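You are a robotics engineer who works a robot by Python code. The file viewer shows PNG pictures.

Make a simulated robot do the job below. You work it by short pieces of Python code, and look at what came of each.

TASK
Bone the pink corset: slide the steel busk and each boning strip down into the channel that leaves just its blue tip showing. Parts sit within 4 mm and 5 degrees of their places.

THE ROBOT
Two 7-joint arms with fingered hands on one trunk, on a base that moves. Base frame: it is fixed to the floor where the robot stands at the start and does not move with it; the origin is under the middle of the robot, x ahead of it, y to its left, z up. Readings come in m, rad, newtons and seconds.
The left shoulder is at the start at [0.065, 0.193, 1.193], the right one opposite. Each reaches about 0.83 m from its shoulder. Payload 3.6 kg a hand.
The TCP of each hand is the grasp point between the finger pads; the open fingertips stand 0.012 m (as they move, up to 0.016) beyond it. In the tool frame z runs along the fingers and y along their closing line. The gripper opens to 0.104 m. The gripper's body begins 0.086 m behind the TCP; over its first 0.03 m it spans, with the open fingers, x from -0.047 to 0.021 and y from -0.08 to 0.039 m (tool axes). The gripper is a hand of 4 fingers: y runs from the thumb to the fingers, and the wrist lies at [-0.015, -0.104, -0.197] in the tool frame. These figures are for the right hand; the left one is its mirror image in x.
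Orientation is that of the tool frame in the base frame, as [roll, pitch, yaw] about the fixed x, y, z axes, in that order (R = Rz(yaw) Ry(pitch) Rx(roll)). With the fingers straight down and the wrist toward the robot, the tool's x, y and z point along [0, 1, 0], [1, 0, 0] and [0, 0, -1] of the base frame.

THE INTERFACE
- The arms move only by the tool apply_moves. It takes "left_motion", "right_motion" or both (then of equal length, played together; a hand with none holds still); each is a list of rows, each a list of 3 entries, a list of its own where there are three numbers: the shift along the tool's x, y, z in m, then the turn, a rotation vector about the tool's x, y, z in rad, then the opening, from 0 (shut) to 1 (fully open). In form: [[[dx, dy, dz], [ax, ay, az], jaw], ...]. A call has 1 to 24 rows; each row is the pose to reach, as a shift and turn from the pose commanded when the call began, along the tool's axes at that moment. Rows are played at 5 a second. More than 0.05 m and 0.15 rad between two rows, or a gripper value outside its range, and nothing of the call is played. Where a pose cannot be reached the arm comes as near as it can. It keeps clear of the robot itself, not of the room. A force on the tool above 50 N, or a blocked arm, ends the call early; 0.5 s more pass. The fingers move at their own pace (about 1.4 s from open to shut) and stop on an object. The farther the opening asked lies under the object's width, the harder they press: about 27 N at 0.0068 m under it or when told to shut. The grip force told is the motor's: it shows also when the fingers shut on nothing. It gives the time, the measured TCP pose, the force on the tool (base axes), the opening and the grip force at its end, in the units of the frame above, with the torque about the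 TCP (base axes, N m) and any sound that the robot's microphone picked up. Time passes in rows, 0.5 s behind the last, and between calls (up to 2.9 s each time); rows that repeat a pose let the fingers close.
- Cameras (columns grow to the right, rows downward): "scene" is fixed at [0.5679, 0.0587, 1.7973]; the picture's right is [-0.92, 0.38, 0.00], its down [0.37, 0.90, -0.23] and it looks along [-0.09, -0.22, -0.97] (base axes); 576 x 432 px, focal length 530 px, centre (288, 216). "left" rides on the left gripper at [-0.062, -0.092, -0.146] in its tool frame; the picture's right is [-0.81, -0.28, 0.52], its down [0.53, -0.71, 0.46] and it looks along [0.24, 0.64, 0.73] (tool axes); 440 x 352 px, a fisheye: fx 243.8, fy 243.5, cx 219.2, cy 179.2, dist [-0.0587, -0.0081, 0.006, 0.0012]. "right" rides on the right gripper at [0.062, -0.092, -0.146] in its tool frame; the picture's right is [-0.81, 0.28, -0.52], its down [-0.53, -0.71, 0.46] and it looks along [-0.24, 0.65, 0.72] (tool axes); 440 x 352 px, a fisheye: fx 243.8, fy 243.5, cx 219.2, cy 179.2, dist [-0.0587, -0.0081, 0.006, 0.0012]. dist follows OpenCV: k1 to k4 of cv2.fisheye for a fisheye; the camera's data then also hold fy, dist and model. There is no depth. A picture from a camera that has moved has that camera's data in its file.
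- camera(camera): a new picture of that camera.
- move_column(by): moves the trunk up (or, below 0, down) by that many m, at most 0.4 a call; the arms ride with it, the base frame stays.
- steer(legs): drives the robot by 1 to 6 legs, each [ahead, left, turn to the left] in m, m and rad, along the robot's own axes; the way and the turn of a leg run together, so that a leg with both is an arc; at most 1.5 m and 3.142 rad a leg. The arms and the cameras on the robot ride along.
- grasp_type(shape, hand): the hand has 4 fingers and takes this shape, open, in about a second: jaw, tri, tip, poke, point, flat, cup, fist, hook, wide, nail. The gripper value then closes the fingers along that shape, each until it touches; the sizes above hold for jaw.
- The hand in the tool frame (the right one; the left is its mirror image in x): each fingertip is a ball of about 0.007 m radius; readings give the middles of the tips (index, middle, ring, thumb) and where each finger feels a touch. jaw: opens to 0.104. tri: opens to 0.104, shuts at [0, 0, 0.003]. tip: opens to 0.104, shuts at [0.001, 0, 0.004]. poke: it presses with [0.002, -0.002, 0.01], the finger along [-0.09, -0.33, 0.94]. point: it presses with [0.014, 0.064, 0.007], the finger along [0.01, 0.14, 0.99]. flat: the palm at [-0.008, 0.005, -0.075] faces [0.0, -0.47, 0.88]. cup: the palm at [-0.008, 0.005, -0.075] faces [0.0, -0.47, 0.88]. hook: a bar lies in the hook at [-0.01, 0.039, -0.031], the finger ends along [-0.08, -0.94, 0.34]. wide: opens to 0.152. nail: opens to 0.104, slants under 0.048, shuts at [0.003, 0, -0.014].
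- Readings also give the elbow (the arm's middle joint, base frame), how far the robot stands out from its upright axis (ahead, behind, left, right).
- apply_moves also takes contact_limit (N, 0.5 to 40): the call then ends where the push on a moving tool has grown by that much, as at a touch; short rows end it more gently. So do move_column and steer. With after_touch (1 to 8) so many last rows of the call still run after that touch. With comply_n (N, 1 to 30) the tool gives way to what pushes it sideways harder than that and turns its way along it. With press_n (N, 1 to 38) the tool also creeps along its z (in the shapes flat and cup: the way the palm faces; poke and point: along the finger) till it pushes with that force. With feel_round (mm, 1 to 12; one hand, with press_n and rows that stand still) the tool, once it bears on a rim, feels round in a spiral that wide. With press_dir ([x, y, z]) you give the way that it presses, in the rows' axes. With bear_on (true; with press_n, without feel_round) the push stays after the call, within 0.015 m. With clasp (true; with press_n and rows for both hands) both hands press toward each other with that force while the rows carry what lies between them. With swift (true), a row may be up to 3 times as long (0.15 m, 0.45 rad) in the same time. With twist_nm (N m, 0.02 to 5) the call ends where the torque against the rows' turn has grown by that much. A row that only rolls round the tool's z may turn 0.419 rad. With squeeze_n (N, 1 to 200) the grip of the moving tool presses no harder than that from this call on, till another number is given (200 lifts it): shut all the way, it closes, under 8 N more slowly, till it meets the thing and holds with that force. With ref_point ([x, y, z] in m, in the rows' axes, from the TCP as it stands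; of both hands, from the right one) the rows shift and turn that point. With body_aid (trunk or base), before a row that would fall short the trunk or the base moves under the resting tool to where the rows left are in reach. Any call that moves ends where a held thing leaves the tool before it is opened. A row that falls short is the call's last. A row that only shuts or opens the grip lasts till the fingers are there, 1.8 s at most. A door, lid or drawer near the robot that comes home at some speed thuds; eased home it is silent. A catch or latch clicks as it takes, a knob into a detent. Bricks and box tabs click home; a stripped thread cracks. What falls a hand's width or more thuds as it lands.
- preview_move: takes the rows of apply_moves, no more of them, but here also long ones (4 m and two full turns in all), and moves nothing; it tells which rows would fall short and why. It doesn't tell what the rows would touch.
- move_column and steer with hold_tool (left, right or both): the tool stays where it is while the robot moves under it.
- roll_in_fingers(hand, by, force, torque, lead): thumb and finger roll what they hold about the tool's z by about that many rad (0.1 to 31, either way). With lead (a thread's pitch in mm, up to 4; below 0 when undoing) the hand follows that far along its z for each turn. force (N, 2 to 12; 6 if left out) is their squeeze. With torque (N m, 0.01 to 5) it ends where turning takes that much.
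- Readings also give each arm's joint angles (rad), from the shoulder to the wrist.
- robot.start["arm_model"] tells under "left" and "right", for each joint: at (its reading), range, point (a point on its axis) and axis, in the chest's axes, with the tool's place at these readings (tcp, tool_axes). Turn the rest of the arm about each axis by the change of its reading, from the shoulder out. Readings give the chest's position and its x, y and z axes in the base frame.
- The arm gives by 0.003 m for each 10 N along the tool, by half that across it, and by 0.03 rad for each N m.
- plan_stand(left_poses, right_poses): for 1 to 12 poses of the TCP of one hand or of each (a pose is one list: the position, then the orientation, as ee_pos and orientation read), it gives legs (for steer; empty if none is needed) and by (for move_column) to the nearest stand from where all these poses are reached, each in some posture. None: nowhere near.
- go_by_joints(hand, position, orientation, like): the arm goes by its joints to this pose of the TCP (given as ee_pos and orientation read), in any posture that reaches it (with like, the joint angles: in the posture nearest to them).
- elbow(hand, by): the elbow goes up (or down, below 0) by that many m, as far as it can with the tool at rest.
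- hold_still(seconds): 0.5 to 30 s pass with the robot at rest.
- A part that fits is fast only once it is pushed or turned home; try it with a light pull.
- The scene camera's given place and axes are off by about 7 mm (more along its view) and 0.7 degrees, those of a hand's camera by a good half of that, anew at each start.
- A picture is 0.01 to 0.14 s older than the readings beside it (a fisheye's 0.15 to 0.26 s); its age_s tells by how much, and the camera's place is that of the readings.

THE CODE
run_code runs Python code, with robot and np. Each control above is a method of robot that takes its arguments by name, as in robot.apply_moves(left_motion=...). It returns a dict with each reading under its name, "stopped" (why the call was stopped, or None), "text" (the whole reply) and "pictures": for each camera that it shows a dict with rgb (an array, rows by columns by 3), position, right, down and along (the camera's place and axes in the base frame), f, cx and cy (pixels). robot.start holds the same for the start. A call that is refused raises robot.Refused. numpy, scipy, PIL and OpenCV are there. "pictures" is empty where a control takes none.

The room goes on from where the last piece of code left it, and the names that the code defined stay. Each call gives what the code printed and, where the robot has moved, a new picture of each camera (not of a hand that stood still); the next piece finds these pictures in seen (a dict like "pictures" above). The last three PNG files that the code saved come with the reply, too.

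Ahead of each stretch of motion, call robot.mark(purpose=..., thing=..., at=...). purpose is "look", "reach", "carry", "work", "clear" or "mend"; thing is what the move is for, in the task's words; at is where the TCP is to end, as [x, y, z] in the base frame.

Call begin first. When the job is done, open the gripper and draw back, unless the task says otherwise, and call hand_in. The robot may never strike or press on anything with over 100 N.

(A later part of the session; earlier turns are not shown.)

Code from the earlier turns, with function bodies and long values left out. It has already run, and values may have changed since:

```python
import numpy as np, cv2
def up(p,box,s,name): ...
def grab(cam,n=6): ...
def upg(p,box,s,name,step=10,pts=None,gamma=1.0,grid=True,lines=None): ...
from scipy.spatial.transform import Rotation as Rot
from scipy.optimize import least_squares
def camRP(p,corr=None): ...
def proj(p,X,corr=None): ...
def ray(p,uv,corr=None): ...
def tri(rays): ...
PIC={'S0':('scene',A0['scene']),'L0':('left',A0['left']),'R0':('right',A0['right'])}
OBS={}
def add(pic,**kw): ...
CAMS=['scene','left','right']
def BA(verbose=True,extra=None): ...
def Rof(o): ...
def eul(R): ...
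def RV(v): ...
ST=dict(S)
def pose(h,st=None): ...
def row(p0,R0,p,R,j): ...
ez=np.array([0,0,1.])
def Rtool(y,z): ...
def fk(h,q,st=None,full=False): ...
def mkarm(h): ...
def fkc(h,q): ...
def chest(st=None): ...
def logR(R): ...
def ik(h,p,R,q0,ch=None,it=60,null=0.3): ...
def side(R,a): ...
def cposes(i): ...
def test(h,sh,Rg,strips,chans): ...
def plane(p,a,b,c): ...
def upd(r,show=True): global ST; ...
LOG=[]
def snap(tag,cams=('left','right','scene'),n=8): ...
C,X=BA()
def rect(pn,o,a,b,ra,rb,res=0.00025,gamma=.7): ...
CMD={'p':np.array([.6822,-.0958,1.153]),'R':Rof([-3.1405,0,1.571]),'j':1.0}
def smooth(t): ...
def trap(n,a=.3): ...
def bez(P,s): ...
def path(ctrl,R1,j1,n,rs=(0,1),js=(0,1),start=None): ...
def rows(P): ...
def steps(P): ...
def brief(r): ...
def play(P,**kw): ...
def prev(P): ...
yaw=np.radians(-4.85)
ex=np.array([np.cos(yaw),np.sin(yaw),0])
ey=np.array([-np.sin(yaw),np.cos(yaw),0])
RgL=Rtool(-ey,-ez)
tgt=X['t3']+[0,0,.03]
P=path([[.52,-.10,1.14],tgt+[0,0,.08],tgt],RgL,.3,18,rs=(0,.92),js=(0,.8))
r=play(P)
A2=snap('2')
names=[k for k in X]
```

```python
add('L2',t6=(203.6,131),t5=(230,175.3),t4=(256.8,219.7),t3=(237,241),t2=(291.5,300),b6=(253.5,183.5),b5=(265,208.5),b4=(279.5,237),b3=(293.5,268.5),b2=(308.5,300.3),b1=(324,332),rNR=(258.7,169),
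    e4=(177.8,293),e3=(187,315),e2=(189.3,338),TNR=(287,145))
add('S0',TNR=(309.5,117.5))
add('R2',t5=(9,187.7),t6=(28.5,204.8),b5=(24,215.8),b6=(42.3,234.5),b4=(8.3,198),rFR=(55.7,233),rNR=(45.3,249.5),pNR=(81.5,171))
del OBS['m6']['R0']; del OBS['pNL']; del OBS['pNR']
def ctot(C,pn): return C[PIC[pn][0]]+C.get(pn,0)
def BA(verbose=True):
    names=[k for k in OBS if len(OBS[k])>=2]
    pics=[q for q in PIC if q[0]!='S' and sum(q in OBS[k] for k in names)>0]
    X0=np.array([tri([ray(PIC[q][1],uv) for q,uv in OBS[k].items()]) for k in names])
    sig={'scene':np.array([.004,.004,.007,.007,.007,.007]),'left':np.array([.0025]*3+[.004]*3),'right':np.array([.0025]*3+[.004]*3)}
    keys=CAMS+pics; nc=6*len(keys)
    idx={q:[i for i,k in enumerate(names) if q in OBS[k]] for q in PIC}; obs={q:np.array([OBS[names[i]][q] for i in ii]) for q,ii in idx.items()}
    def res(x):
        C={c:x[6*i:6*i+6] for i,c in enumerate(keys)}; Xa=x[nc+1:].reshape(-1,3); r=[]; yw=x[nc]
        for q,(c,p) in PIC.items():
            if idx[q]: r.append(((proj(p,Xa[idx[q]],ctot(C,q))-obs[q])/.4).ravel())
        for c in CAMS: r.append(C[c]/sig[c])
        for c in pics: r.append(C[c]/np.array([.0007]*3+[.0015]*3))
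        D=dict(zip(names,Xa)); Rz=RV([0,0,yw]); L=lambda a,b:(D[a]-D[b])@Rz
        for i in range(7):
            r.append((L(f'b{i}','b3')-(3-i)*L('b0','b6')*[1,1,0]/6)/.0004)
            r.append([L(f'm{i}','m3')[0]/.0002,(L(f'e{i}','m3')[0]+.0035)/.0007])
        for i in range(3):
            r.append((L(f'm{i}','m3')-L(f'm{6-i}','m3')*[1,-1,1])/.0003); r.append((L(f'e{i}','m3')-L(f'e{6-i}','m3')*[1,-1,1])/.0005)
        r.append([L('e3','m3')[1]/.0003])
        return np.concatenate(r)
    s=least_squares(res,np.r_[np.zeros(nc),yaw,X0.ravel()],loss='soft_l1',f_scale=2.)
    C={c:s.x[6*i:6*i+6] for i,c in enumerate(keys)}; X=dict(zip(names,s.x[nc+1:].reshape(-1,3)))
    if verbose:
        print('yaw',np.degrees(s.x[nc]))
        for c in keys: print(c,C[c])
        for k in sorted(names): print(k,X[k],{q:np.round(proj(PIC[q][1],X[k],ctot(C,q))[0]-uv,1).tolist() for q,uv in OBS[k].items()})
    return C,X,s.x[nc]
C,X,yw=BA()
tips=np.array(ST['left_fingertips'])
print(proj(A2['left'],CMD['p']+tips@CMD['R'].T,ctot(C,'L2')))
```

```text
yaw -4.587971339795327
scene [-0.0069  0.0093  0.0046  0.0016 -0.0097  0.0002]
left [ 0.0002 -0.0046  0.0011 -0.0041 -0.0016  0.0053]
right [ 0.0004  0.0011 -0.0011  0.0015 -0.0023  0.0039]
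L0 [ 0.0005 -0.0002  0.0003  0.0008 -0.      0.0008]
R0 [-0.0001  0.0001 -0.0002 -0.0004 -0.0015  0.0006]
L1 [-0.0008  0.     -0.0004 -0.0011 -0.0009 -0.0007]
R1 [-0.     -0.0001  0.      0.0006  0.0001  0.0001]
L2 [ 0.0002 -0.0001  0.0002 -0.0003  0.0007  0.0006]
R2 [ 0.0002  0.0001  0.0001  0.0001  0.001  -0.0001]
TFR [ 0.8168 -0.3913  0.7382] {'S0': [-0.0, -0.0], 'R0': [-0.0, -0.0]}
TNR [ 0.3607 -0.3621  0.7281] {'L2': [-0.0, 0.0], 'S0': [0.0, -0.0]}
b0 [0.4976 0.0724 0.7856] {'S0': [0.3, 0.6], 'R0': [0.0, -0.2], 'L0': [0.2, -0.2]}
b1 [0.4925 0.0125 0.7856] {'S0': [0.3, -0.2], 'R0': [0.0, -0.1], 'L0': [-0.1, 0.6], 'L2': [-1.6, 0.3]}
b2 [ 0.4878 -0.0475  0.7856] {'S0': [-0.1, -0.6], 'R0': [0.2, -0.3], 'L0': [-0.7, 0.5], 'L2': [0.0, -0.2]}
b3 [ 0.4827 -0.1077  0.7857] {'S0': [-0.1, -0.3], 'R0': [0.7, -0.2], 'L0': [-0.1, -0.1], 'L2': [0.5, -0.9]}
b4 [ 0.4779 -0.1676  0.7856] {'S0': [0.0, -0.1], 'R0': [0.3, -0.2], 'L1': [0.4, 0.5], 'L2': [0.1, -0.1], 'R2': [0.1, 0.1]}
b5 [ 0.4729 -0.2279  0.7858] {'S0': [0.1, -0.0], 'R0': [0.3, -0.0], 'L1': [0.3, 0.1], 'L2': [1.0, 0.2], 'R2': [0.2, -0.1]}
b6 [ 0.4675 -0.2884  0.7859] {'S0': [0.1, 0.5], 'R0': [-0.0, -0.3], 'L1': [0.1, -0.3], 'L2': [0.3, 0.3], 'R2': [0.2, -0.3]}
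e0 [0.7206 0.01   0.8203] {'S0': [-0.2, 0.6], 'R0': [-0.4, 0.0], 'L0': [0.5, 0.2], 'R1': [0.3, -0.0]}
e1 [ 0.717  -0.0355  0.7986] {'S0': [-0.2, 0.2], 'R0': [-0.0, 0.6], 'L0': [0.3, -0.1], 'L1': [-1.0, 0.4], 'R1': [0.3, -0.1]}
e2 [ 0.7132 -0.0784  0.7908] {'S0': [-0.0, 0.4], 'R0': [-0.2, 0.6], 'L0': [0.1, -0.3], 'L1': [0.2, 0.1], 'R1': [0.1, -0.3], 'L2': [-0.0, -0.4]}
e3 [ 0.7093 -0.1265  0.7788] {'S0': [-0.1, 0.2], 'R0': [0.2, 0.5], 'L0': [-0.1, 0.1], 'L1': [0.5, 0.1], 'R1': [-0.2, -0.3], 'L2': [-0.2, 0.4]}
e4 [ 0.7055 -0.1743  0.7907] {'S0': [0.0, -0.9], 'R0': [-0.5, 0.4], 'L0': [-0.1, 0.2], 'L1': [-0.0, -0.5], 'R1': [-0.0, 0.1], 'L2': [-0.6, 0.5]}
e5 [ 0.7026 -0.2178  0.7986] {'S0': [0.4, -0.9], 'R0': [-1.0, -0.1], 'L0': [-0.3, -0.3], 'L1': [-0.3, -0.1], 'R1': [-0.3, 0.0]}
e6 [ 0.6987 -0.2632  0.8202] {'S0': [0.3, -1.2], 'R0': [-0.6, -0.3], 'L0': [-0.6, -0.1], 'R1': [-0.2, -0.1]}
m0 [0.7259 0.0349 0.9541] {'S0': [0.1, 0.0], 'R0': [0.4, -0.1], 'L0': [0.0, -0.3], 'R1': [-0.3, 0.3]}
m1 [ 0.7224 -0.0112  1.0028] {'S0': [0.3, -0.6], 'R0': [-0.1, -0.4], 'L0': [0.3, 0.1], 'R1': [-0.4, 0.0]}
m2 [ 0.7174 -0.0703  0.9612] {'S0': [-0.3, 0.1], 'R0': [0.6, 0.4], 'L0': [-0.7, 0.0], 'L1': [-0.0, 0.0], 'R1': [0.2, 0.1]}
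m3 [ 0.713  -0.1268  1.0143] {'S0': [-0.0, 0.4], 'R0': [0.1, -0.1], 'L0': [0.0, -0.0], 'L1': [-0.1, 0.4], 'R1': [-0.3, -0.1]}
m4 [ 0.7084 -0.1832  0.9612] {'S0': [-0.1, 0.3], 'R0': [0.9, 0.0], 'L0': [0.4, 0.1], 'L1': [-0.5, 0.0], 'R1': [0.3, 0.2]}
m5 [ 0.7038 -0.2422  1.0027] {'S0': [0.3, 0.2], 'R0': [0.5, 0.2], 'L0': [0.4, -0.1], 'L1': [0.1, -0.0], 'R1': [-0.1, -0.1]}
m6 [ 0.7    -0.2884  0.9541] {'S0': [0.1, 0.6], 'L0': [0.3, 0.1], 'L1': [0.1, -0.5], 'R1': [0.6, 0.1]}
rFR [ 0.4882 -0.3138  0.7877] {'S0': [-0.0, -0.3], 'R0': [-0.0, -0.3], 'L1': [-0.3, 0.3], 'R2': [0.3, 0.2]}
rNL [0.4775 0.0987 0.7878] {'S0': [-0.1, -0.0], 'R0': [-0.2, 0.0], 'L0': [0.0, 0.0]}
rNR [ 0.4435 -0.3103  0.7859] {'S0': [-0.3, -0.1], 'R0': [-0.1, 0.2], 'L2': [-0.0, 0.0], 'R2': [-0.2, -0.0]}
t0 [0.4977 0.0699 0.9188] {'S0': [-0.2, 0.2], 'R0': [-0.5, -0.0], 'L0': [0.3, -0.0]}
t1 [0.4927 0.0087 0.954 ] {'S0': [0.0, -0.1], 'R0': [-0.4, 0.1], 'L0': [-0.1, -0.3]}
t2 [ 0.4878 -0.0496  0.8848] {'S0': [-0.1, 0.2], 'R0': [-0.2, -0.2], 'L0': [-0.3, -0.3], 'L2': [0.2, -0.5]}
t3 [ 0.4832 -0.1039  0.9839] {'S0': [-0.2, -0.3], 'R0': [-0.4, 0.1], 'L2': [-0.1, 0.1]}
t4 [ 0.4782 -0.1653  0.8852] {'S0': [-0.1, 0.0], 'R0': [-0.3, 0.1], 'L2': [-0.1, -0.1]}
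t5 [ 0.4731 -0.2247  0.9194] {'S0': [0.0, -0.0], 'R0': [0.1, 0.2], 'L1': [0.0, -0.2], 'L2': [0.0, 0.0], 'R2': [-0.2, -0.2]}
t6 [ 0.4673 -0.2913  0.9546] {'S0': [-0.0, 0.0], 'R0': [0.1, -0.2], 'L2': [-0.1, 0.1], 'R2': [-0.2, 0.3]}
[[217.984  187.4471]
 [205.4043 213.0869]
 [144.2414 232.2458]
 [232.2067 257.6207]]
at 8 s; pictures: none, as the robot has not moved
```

```python
yaw=np.radians(-4.65)
ex=np.array([np.cos(yaw),np.sin(yaw),0]); ey=np.array([-np.sin(yaw),np.cos(yaw),0]); RgL=Rtool(-ey,-ez); Rc=Rtool(ex,-ez)
g=np.array([.4827,-.1070,.9828])
robot.mark(purpose='reach',thing='steel busk',at=g.tolist())
P=path([g+[0,0,.015],g],RgL,.22,5)
P+=[(g,RgL,0.0)]
r=play(P)
A3=snap('3',('left','scene'))
upg(A3['left'],(170,170,320,300),8,'a.png',gamma=.8)
```

```text
t 10.8 stopped None | ee [ 0.4828 -0.1069  0.9857] err [0.0001 0.0001 0.0029] rot err [-0.03  0.06 -0.16]
  F [-0.2, 0.0, -0.3] M [-0.01, 0.02, -0.01] w 0.0 grip 26.9 tips [[-0.0076, 0.0057, 0.0037], [0.0089, 0.0047, 0.0039], [0.0251, -0.0071, -0.056], [-0.0003, -0.0071, 0.0026]] q [1.297, 0.831, -0.716, 2.164, 1.646, -1.485, -0.525]
  > left_touch: [[-0.0082, 0.0005, 0.0042], [0.0089, -0.0001, 0.0036], -, [0.0001, -0.0013, 0.0028]]
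  > left joints allow a turn about the tool's z of: [2.967, -0.873]
at 11 s; pictures: scene, left, a.png
```

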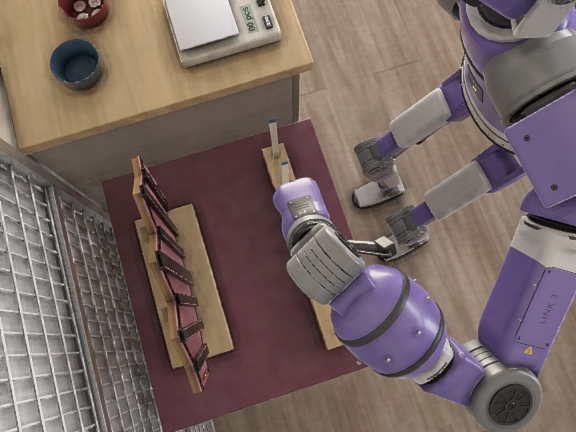

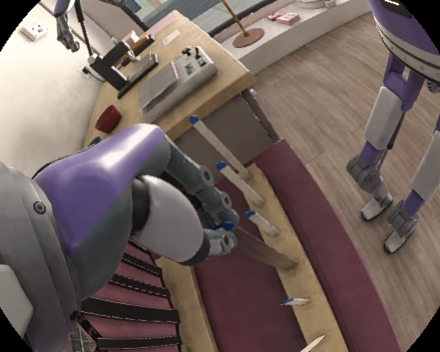

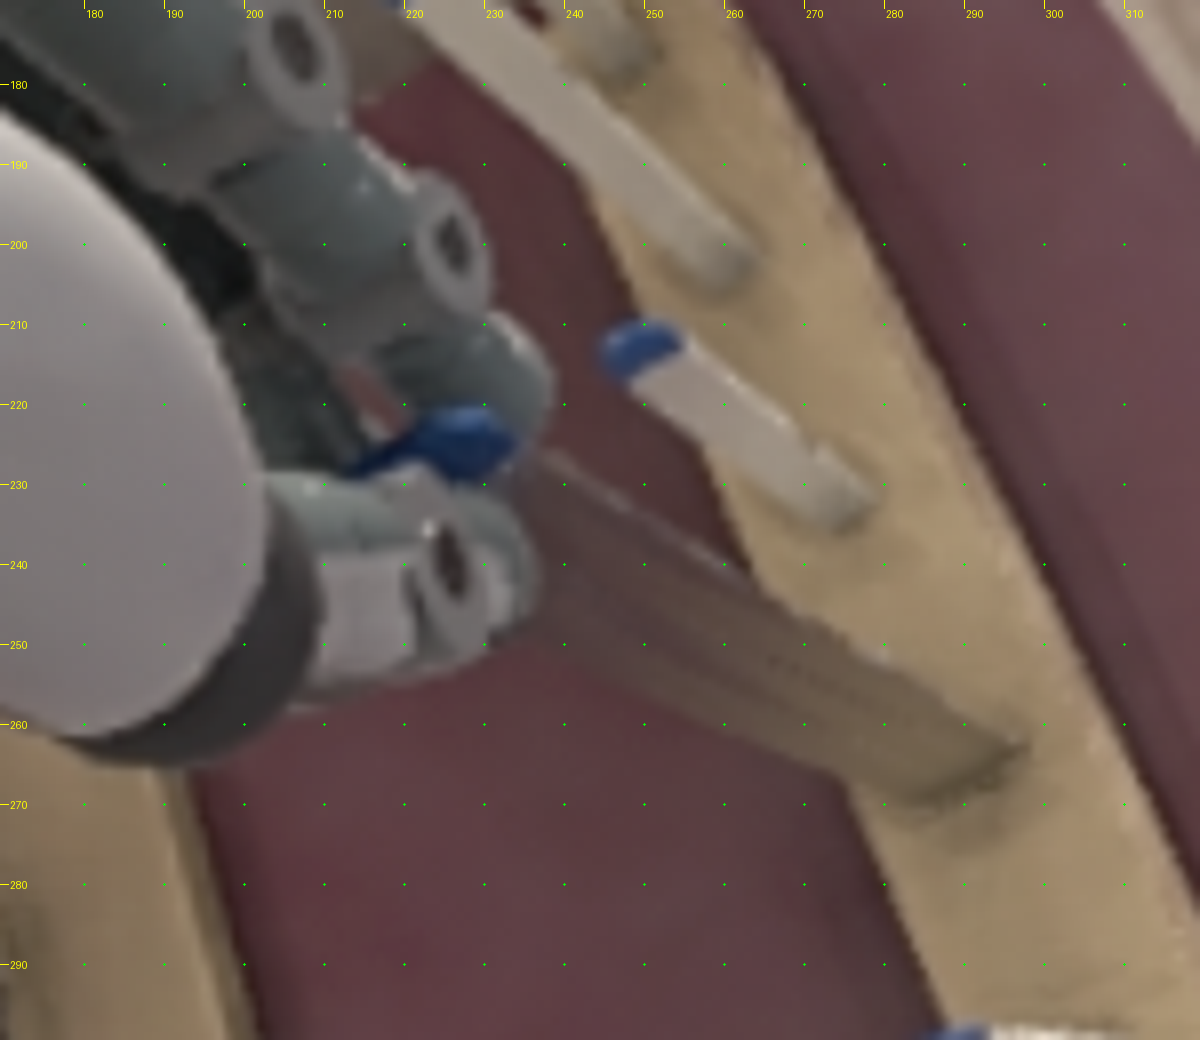

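```python
def poly_path(pts,R1,j1,n,rs=(0,1),js=(0,1),a=.25):
    # pts: dense polyline, played with a trapezoid speed profile
    B=np.array(pts); al=np.r_[0,np.cumsum(np.linalg.norm(np.diff(B,axis=0),axis=1)+1e-9)]; al/=al[-1]
    w=Rot.from_matrix(CMD['R'].T@R1).as_rotvec(); out=[]
    for s in trap(n,a):
        p=np.array([np.interp(s,al,B[:,k]) for k in range(3)])
        u=np.clip((s-rs[0])/(rs[1]-rs[0]),0,1); b=np.clip((s-js[0])/(js[1]-js[0]),0,1)
        out.append((p,CMD['R']@RV(w*u),CMD['j']+(j1-CMD['j'])*b))
    return out
def curve(*c): return [bez(c,s) for s in np.linspace(0,1,100)]
def plen(B): return np.linalg.norm(np.diff(np.array(B),axis=0),axis=1).sum()
p0=CMD['p']; p1=p0+[0,0,.055]; hov=X['m3']+[0,0,.237+.02]
B=[p0]+curve(p1,p1+[0,0,.12],hov-.13*ex+[0,0,.02],hov)
P=poly_path(B,Rc,0,24,rs=(.06/plen(B),.97)); prev(P)
for p,R,j in P[::2]: print(p)
```

```text
(np.float64(0.023604448479625353), np.float64(0.10528859926508737)) every row is in reach
left fingertips at the last pose, as now bent (base frame): [[0.717, -0.135, 1.267], [0.717, -0.118, 1.267], [0.707, -0.101, 1.328], [0.705, -0.126, 1.268]]
[ 0.4827 -0.107   0.9848]
[ 0.4827 -0.107   1.0005]
[ 0.4827 -0.107   1.032 ]
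[ 0.4862 -0.1073  1.077 ]
[ 0.4985 -0.1084  1.1226]
[ 0.5187 -0.1102  1.1651]
[ 0.5461 -0.1127  1.2034]
[ 0.5803 -0.1156  1.2357]
[ 0.6208 -0.1191  1.2595]
[ 0.6641 -0.1227  1.2717]
[ 0.6954 -0.1253  1.2731]
[ 0.711  -0.1266  1.2716]
at 11 s; pictures: scene
```

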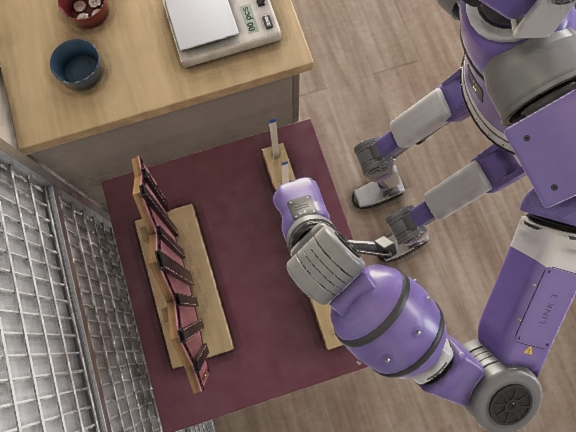

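```python
robot.mark(purpose='carry',thing='steel busk',at=hov.tolist())
r=play(P)
A4=snap('4')
ft=CMD['p']+CMD['R']@[0,0,.237]
upg(A4['left'],(200,190,380,320),7,'a.png',gamma=.7,pts=proj(A4['left'],np.array([ft]+[X[f'm{i}'] for i in range(7)]),C['left']))
upg(A4['right'],(20,0,120,100),10,'b.png',gamma=.8,pts=proj(A4['right'],np.array([ft]+[X[f'm{i}'] for i in range(7)]),C['right']))
```

```text
t 15.9 stopped None | ee [ 0.7122 -0.1247  1.2711] err [-0.0008  0.0021 -0.0002] rot err [-0.07 -0.14  0.19]
  F [-0.1, -0.3, 0.3] M [0.02, 0.0, 0.0] w 0.0 grip 27.4 tips [[-0.0065, -0.0064, -0.0017], [0.0078, 0.0064, 0.005], [0.0251, -0.0036, -0.0654], [0.0045, 0.0041, -0.0004]] q [2.302, 0.333, -1.049, 1.229, 1.134, -1.768, 0.691]
  > left joints allow a turn about the tool's z of: [1.222, -1.222]
  > heard: thud, thud
at 16 s; pictures: scene, left, a.png, b.png
```

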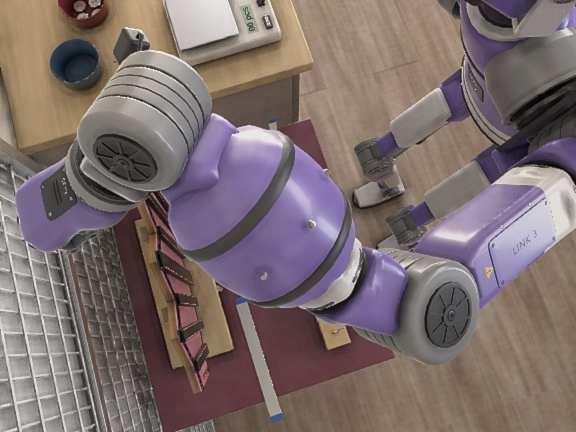

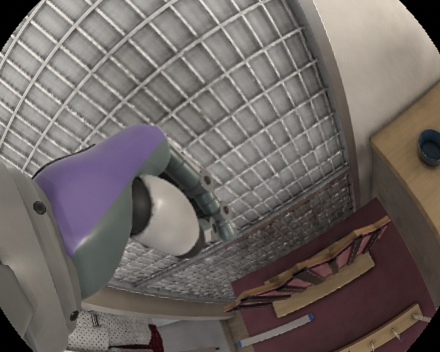

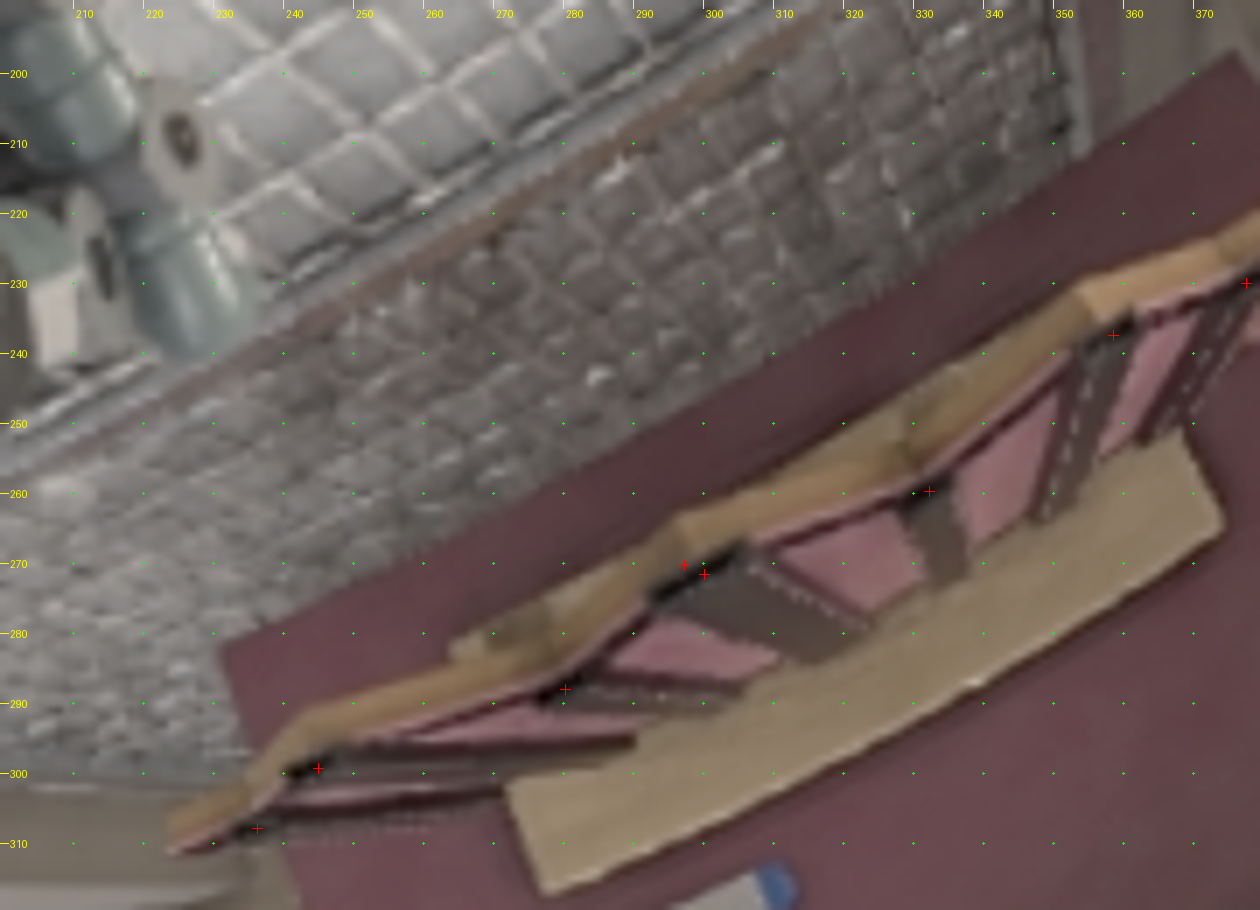

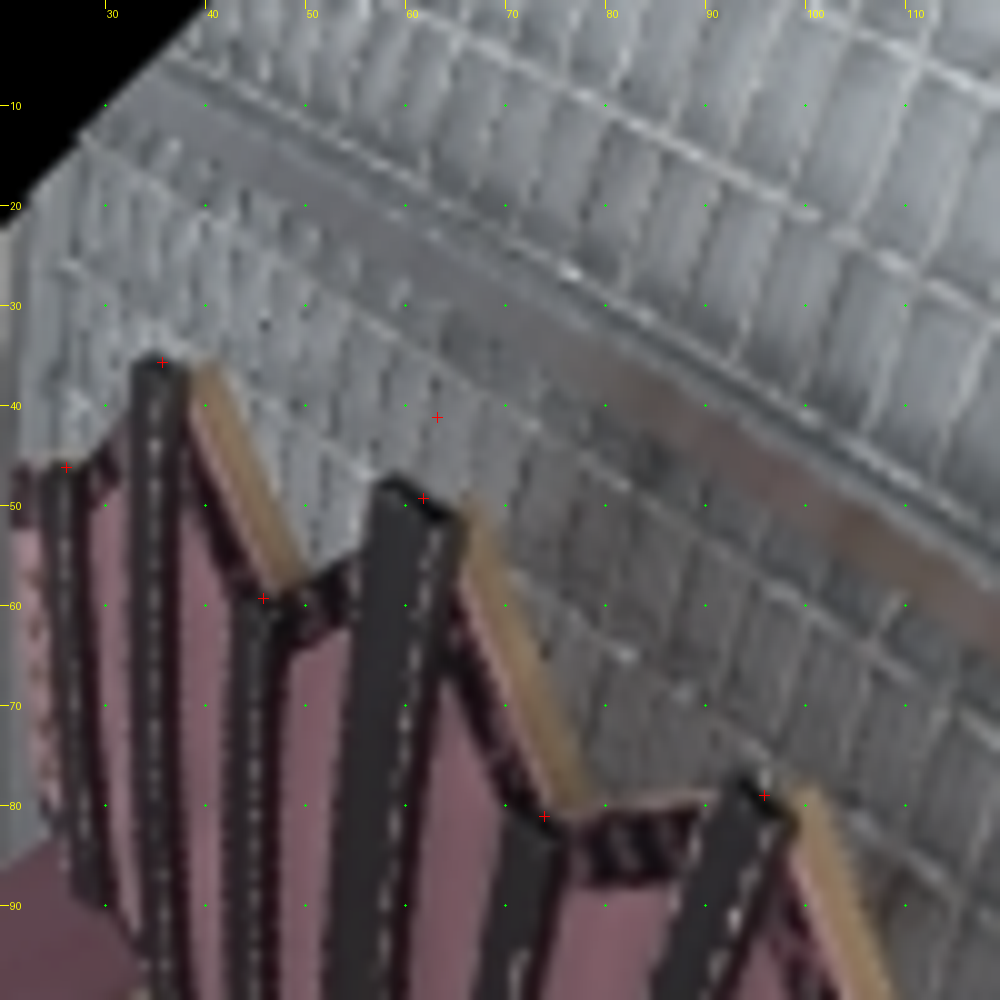

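```python
upg(A4['scene'],(200,280,400,432),7,'a.png',gamma=.8)
upg(A4['left'],(215,290,440,352),7,'b.png',gamma=.8,pts=proj(A4['left'],np.array([X[f't{i}'] for i in range(7)]+[X[f'b{i}'] for i in range(7)]),C['left']))
upg(A4['right'],(0,80,130,260),7,'c.png',gamma=.8,pts=proj(A4['right'],np.array([X[f't{i}'] for i in range(7)]),C['right']))
print(r['text'])
```

```text
time: 15.9
left_ee_pos: [0.7122, -0.1247, 1.2711]
left_orientation: [3.139, 0.001, 1.493]
left_wrist_force: [-0.1, -0.3, 0.3]
left_moment: [0.02, 0.0, 0.0]
left_width: 0.0
left_grip_force: 27.4
left_shape: tri
left_fingertips: [[-0.0065, -0.0064, -0.0017], [0.0078, 0.0064, 0.005], [0.0251, -0.0036, -0.0654], [0.0045, 0.0041, -0.0004]]
left_joint angles: [2.302, 0.333, -1.049, 1.229, 1.134, -1.768, 0.691]
left_elbow: [0.4593, 0.0705, 1.2913]
right_ee_pos: [0.4976, -0.4907, 1.1483]
right_orientation: [-3.14, -0.001, 1.571]
right_wrist_force: [-0.5, 0.0, 0.5]
right_moment: [-0.04, 0.01, -0.02]
right_width: 0.1038
right_grip_force: 0.1
right_shape: jaw
right_fingertips: [[0.0057, 0.0571, 0.0042], [-0.011, 0.059, 0.0045], [-0.0279, 0.0593, 0.0002], [-0.0004, -0.0588, 0.002]]
right_joint angles: [1.415, 1.286, -0.225, 2.337, -1.7, 1.829, -2.318]
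right_elbow: [0.2678, -0.6927, 1.1628]
left joints allow a turn about the tool's z of: [1.222, -1.222]
trunk travel left (down, up): [-0.425, 0.111]
robot x, y, heading: [0.1111, -0.201, -0.002]
stands out: [0.652, 0.26, 0.35, 0.566]
chest position: [0.1568, -0.2017, 1.2015]
chest axes: [[0.8989, 0.0012, -0.4382], [-0.0014, 1.0, 0.0], [0.4382, 0.0006, 0.8989]]
heard: thud, thud
at 16 s; pictures: a.png, b.png, c.png
```

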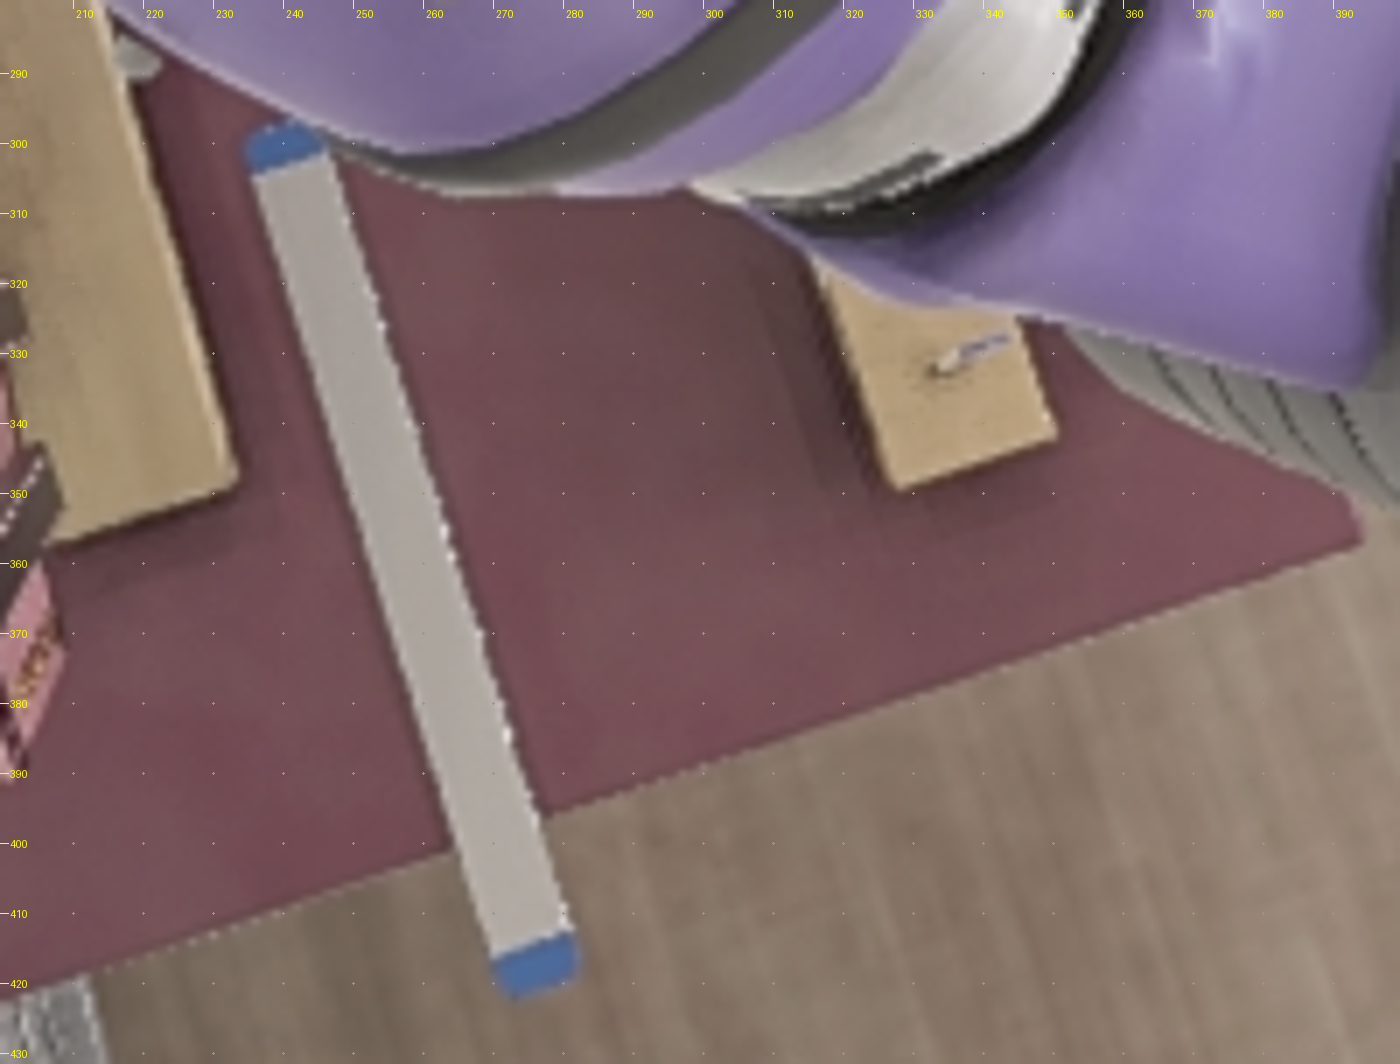

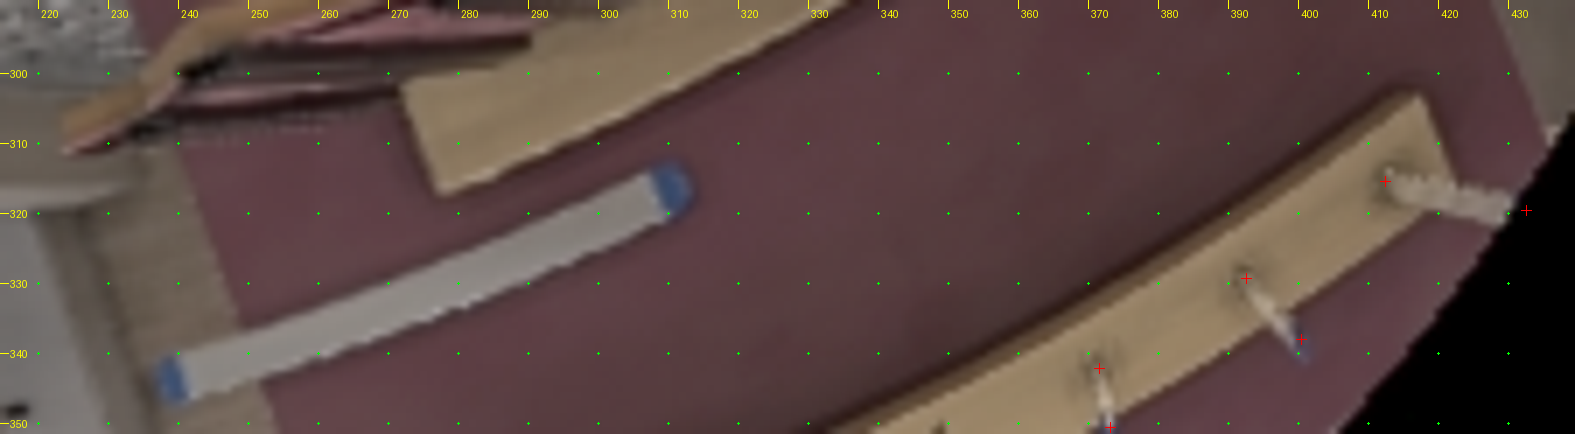

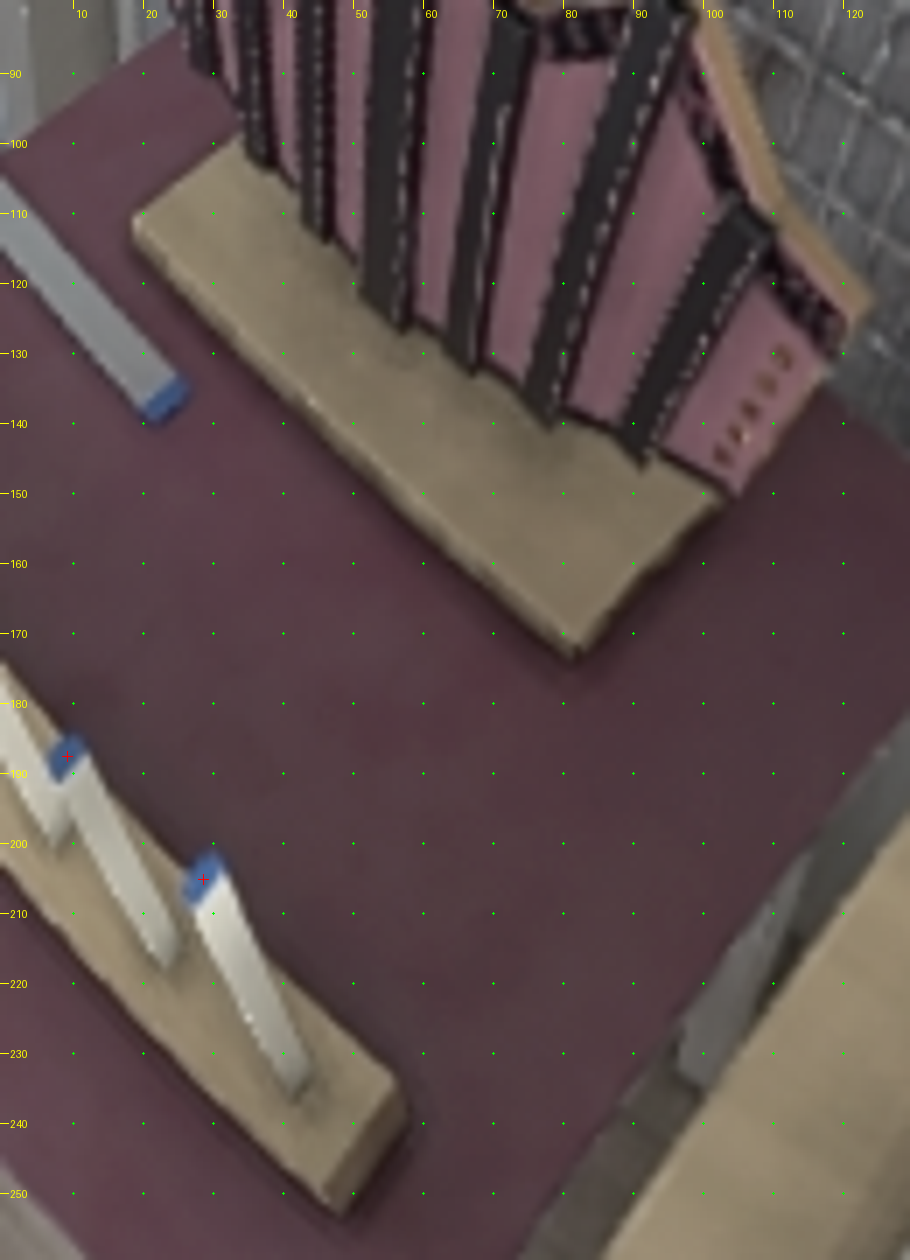

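```python
add('S4',k0=(239.7,297.8),k1=(240.9,303),k2=(275.4,414.3),k3=(277,421),ke=(270.3,398.5),rFL=(327.5,349.8))
add('L4',k0=(312.7,316),k1=(309,317.3),k2=(240.7,343.2),k3=(237.3,344),ke=(250.3,340.3),rFR=(417.3,303),b6=(412.5,315.3),b5=(392,328.5),b4=(371,341),
   m3=(299.2,271.3),m4=(331.7,259.5),m5=(358,237),m2=(279,287.7),m1=(243.3,299),e3=(319.7,282.2),e4=(335.5,272.8),TFR=(376,197),TFL=(230.7,282.7))
add('R4',k0=(24.3,138.3),k1=(21.5,135.3),m3=(61.7,49.4),t5=(9,187.7),t6=(28.5,204.8),rFR=(55.7,233),m1=(35.8,35.7),m5=(95.8,79.2))
add('L0',TFL=(264,189))
C,X,yw=BA(False); print(np.degrees(yw),C)
for k in ['k0','k1','k2','k3','ke','TFL','TFR','m3']: print(k,X[k],{q:np.round(proj(PIC[q][1],X[k],ctot(C,q))[0]-uv,1).tolist() for q,uv in OBS[k].items()})
def onz(pn,uv,z):
    t,d=ray(PIC[pn][1],uv,ctot(C,pn)); return t+d*(z-t[2])/d[2]
print(np.linalg.norm(X['k3']-X['k0']),np.linalg.norm(X['k3']-X['ke']))
for z in [.74,.745]:
    a=onz('S4',(239.7,297.8),z); b=onz('S4',(277,421),z); print(a,b,np.linalg.norm(a-b),np.linalg.norm(onz('S4',(263.8,400.5),z)-onz('S4',(276.8,396.3),z)),onz('S4',(394,357),z))
upg(PIC['L0'][1],(0,180,340,352),4,'a.png',step=20)
upg(PIC['R0'][1],(0,0,160,352),4,'b.png',step=20)
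```

```text
-4.528289501949652 {'scene': array([-0.0061,  0.0107,  0.0043,  0.0027, -0.0107, -0.0005]), 'left': array([ 0.0006, -0.0045,  0.0012, -0.0052, -0.0029,  0.0045]), 'right': array([ 0.0003,  0.0009, -0.0014,  0.0025, -0.0014,  0.0028]), 'L0': array([ 0.0001, -0.0002,  0.0003,  0.0011,  0.    ,  0.0006]), 'R0': array([-0.0002,  0.0001, -0.0002, -0.0006, -0.0019,  0.0005]), 'L1': array([-0.0013, -0.0001, -0.0004, -0.0008, -0.0012, -0.001 ]), 'R1': array([-0.0001, -0.0001,  0.    ,  0.0007, -0.0002,  0.0003]), 'L2': array([ 0.0002, -0.0001,  0.0001, -0.0001,  0.0007,  0.0007]), 'R2': array([ 0.0002,  0.0001,  0.0002,  0.0001,  0.001 , -0.0001]), 'L4': array([ 0.0008,  0.0001,  0.0001, -0.0008,  0.0001,  0.0003]), 'R4': array([ 0.0002,  0.    , -0.0001,  0.0002,  0.0008, -0.0003])}
k0 [ 0.6393 -0.0591  0.7376] {'S4': [0.1, -0.2], 'L4': [-0.6, -0.4], 'R4': [-0.1, 0.1]}
k1 [ 0.6403 -0.0482  0.7416] {'S4': [0.2, -0.3], 'L4': [-0.7, 0.1], 'R4': [0.6, 0.1]}
k2 [0.6561 0.1683 0.7424] {'S4': [-0.1, 0.1], 'L4': [0.1, 0.3]}
k3 [0.6578 0.1804 0.7417] {'S4': [-0.1, 0.1], 'L4': [0.1, 0.3]}
ke [0.6547 0.1393 0.7338] {'S4': [0.0, -0.0], 'L4': [-0.0, -0.0]}
TFL [0.8599 0.1213 0.7362] {'L4': [-0.1, -0.0], 'L0': [0.1, 0.0]}
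TFR [ 0.8176 -0.3919  0.7382] {'S0': [-0.1, -0.3], 'R0': [0.1, 0.2], 'L4': [-0.6, 0.4]}
m3 [ 0.7132 -0.1262  1.0143] {'S0': [-0.0, 0.4], 'R0': [0.1, -0.1], 'L0': [-0.0, -0.0], 'L1': [-0.2, 0.4], 'R1': [-0.3, -0.0], 'L4': [0.1, -0.0], 'R4': [-0.0, -0.1]}
0.24017334397527487 0.0419102802384596
[ 0.6395 -0.0584  0.74  ] [0.6576 0.1806 0.74  ] 0.23967352196013508 0.025551304309366103 [0.4074 0.1591 0.74  ]
[ 0.6392 -0.0578  0.745 ] [0.6572 0.18   0.745 ] 0.23853291396512383 0.025429705470496073 [0.4082 0.1586 0.745 ]
at 16 s; pictures: a.png, b.png
```

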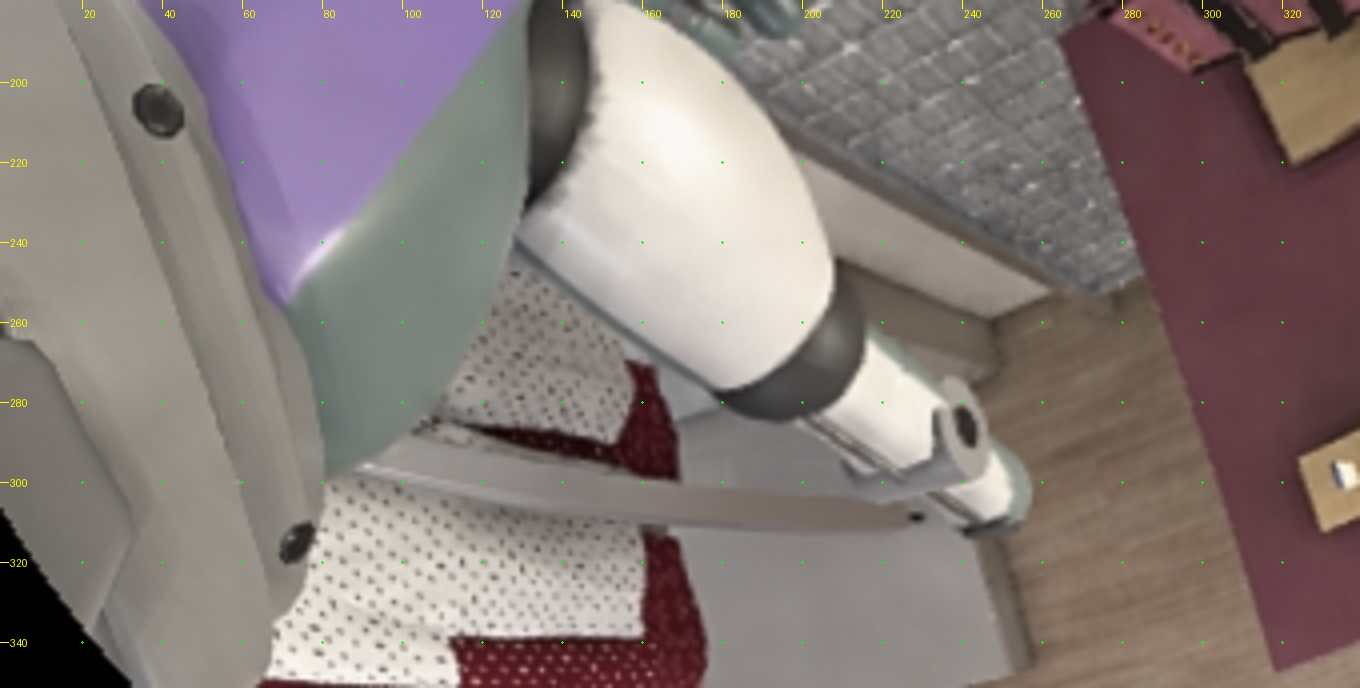

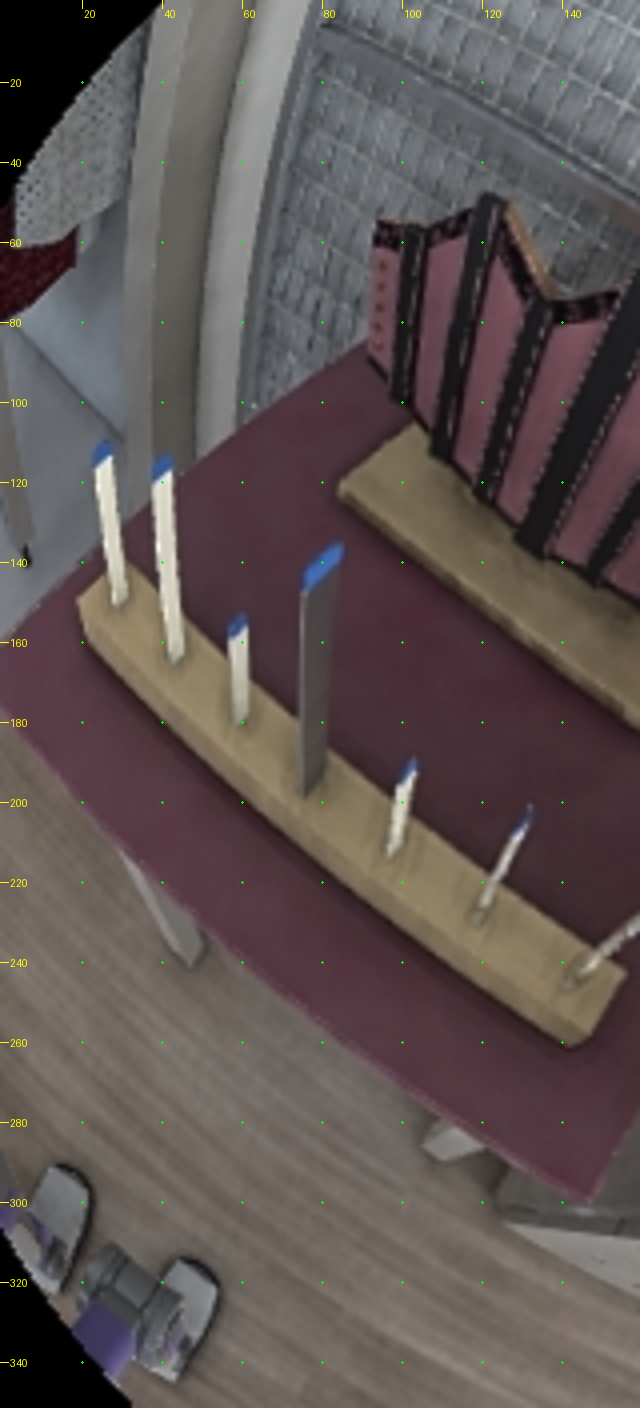

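```python
print('tripod foot',tri([ray(PIC['L0'][1],(229,309),ctot(C,'L0')),ray(PIC['R0'][1],(7,139),ctot(C,'R0'))]))
print('hem',tri([ray(PIC['L0'][1],(169,298),ctot(C,'L0')),ray(PIC['R0'][1],(19,64),ctot(C,'R0'))]))
print('platform',onz('L0',(257,345),0),onz('L0',(249,277),0),onz('L0',(262,252),0))
kb0=np.array([.6395,-.0584,.741]); kb1=np.array([.6576,.1806,.741]); ku=(kb1-kb0)/np.linalg.norm(kb1-kb0); kx=np.cross(ku,ez)
def pickpose(al,th=0,dep=.018,dr=0):
    al=np.radians(al); R=Rtool(-ez,-ku*np.cos(al)+kx*np.sin(al)); A=RV(kx*np.radians(th))
    return kb0+A@ku*(.24-dep+dr),A@R
q0=np.array(ST['left_joint angles'])
for al in [30,40,45,50,60]:
    out=[]; q=q0
    p,R=pickpose(al); q,e,m,el=ik('left',p+ku*.05,R,q); out.append(f'e{e:.3f} m{m:.2f} {q.round(2)}')
    for th in [0,30,60,90]:
        p,R=pickpose(al,th); q,e,m,el=ik('left',p,R,q); out.append(f'e{e:.3f} m{m:.2f} {q.round(2)} el{el.round(2)}')
    a=np.radians(al); Ri=Rtool(ex,-ez*np.cos(a)-ey*np.sin(a))
    for dz in [.24,.015]:
        q,e,m,el=ik('left',X['m3']+[0,0,dz],Ri,q); out.append(f'e{e:.3f} m{m:.2f} {q.round(2)}')
    print(al); print('\n'.join(out))
```

```text
tripod foot [0.7144 0.6611 0.1149]
hem [0.6976 0.4601 0.7643]
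platform [0.456  0.6304 0.    ] [0.8732 0.5334 0.    ] [0.9783 0.4035 0.    ]
30
e0.055 m0.30 [ 1.13  0.72 -0.45  0.33  1.88 -1.44  1.11]
e0.021 m0.30 [ 1.11  0.64 -0.29  0.33  1.71 -1.4   1.11] el[0.35 0.17 1.01]
e0.000 m0.87 [ 0.81  1.01 -0.38  1.52  1.35 -1.14  1.99] el[0.26 0.25 1.04]
e0.000 m0.33 [ 1.12  0.91 -0.64  2.01  0.75 -1.67  2.48] el[0.32 0.23 1.05]
e0.006 m0.00 [ 1.92  0.54 -1.67  1.97  0.82 -2.01  3.  ] el[0.46 0.13 1.16]
e0.000 m0.68 [ 2.25  0.63 -1.16  1.4   1.55 -1.33  0.91]
e0.000 m0.83 [ 1.79  0.78 -1.24  1.68  1.25 -0.96  1.  ]
40
e0.022 m0.13 [ 1.17  0.66 -0.32  0.16  1.81 -1.33  1.08]
e0.961 m0.00 [ 2.97 -0.4  -0.6   0.03  1.48 -1.68 -3.  ] el[ 0.32 -0.15  1.43]
e0.900 m0.00 [ 2.97 -0.4  -0.48  0.03  1.6  -1.77 -3.  ] el[ 0.32 -0.14  1.44]
e0.757 m0.00 [ 2.97 -0.4  -0.68  0.03  1.42 -1.83 -3.  ] el[ 0.32 -0.15  1.43]
e0.795 m0.00 [ 2.97 -0.4  -0.76  0.03  1.38 -1.63 -3.  ] el[ 0.32 -0.15  1.43]
e0.807 m0.00 [ 2.97 -0.4  -0.72  0.03  1.43 -1.72 -3.  ]
e0.911 m0.00 [ 2.97 -0.4  -0.56  0.03  1.6  -1.86 -3.  ]
45
e0.008 m0.05 [ 1.19  0.64 -0.21  0.08  1.74 -1.28  1.06]
e0.966 m0.00 [ 2.97 -0.4  -0.44  0.03  1.5  -1.83 -3.  ] el[ 0.32 -0.14  1.44]
e0.888 m0.00 [ 2.97 -0.4  -0.44  0.03  1.5  -1.79 -3.  ] el[ 0.32 -0.14  1.44]
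e0.801 m0.00 [ 2.97 -0.4  -0.53  0.03  1.43 -1.77 -3.  ] el[ 0.32 -0.14  1.44]
e0.804 m0.00 [ 2.97 -0.4  -0.65  0.03  1.36 -1.65 -3.  ] el[ 0.32 -0.15  1.43]
e0.806 m0.00 [ 2.97 -0.4  -0.6   0.03  1.43 -1.7  -3.  ]
e0.905 m0.00 [ 2.97 -0.4  -0.49  0.03  1.55 -1.86 -3.  ]
50
e0.000 m0.48 [ 0.91  0.69 -0.14  0.52  1.79 -1.15  1.33]
e0.000 m0.87 [ 0.69  0.63 -0.01  0.91  1.64 -1.06  1.56] el[0.26 0.17 0.95]
e0.000 m0.75 [ 0.51  0.56  0.19  1.76  0.8  -1.25  2.12] el[0.22 0.16 0.93]
e0.000 m0.32 [ 0.66  0.17  0.04  2.18 -0.05 -1.69  1.95] el[0.27 0.04 0.9 ]
e0.000 m0.26 [ 0.66 -0.14 -0.41  2.11 -0.93 -1.65  1.79] el[ 0.26 -0.06  0.9 ]
e0.000 m0.62 [ 1.83  0.56 -0.58  1.47  1.39 -1.39  0.96]
e0.000 m0.88 [ 1.31  0.66 -0.63  1.64  1.3  -1.    0.78]
60
e0.000 m0.85 [ 0.67  0.71 -0.11  0.88  1.81 -0.9   1.6 ]
e0.000 m1.05 [ 0.55  0.64 -0.03  1.12  1.62 -0.83  1.79] el[0.23 0.18 0.95]
e0.000 m0.66 [ 0.5   0.28  0.36  1.85  0.56 -1.27  2.07] el[0.21 0.09 0.9 ]
e0.000 m0.30 [ 0.56  0.05  0.07  2.21 -0.19 -1.48  1.99] el[0.24 0.01 0.89]
e0.000 m0.33 [ 0.57 -0.07 -0.46  2.12 -0.97 -1.5   1.99] el[ 0.24 -0.04  0.89]
e0.000 m0.67 [ 1.69  0.53 -0.44  1.51  1.4  -1.33  0.98]
e0.000 m0.92 [ 1.17  0.58 -0.45  1.6   1.38 -0.99  0.68]
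at 16 s; pictures: none, as the robot has not moved
```

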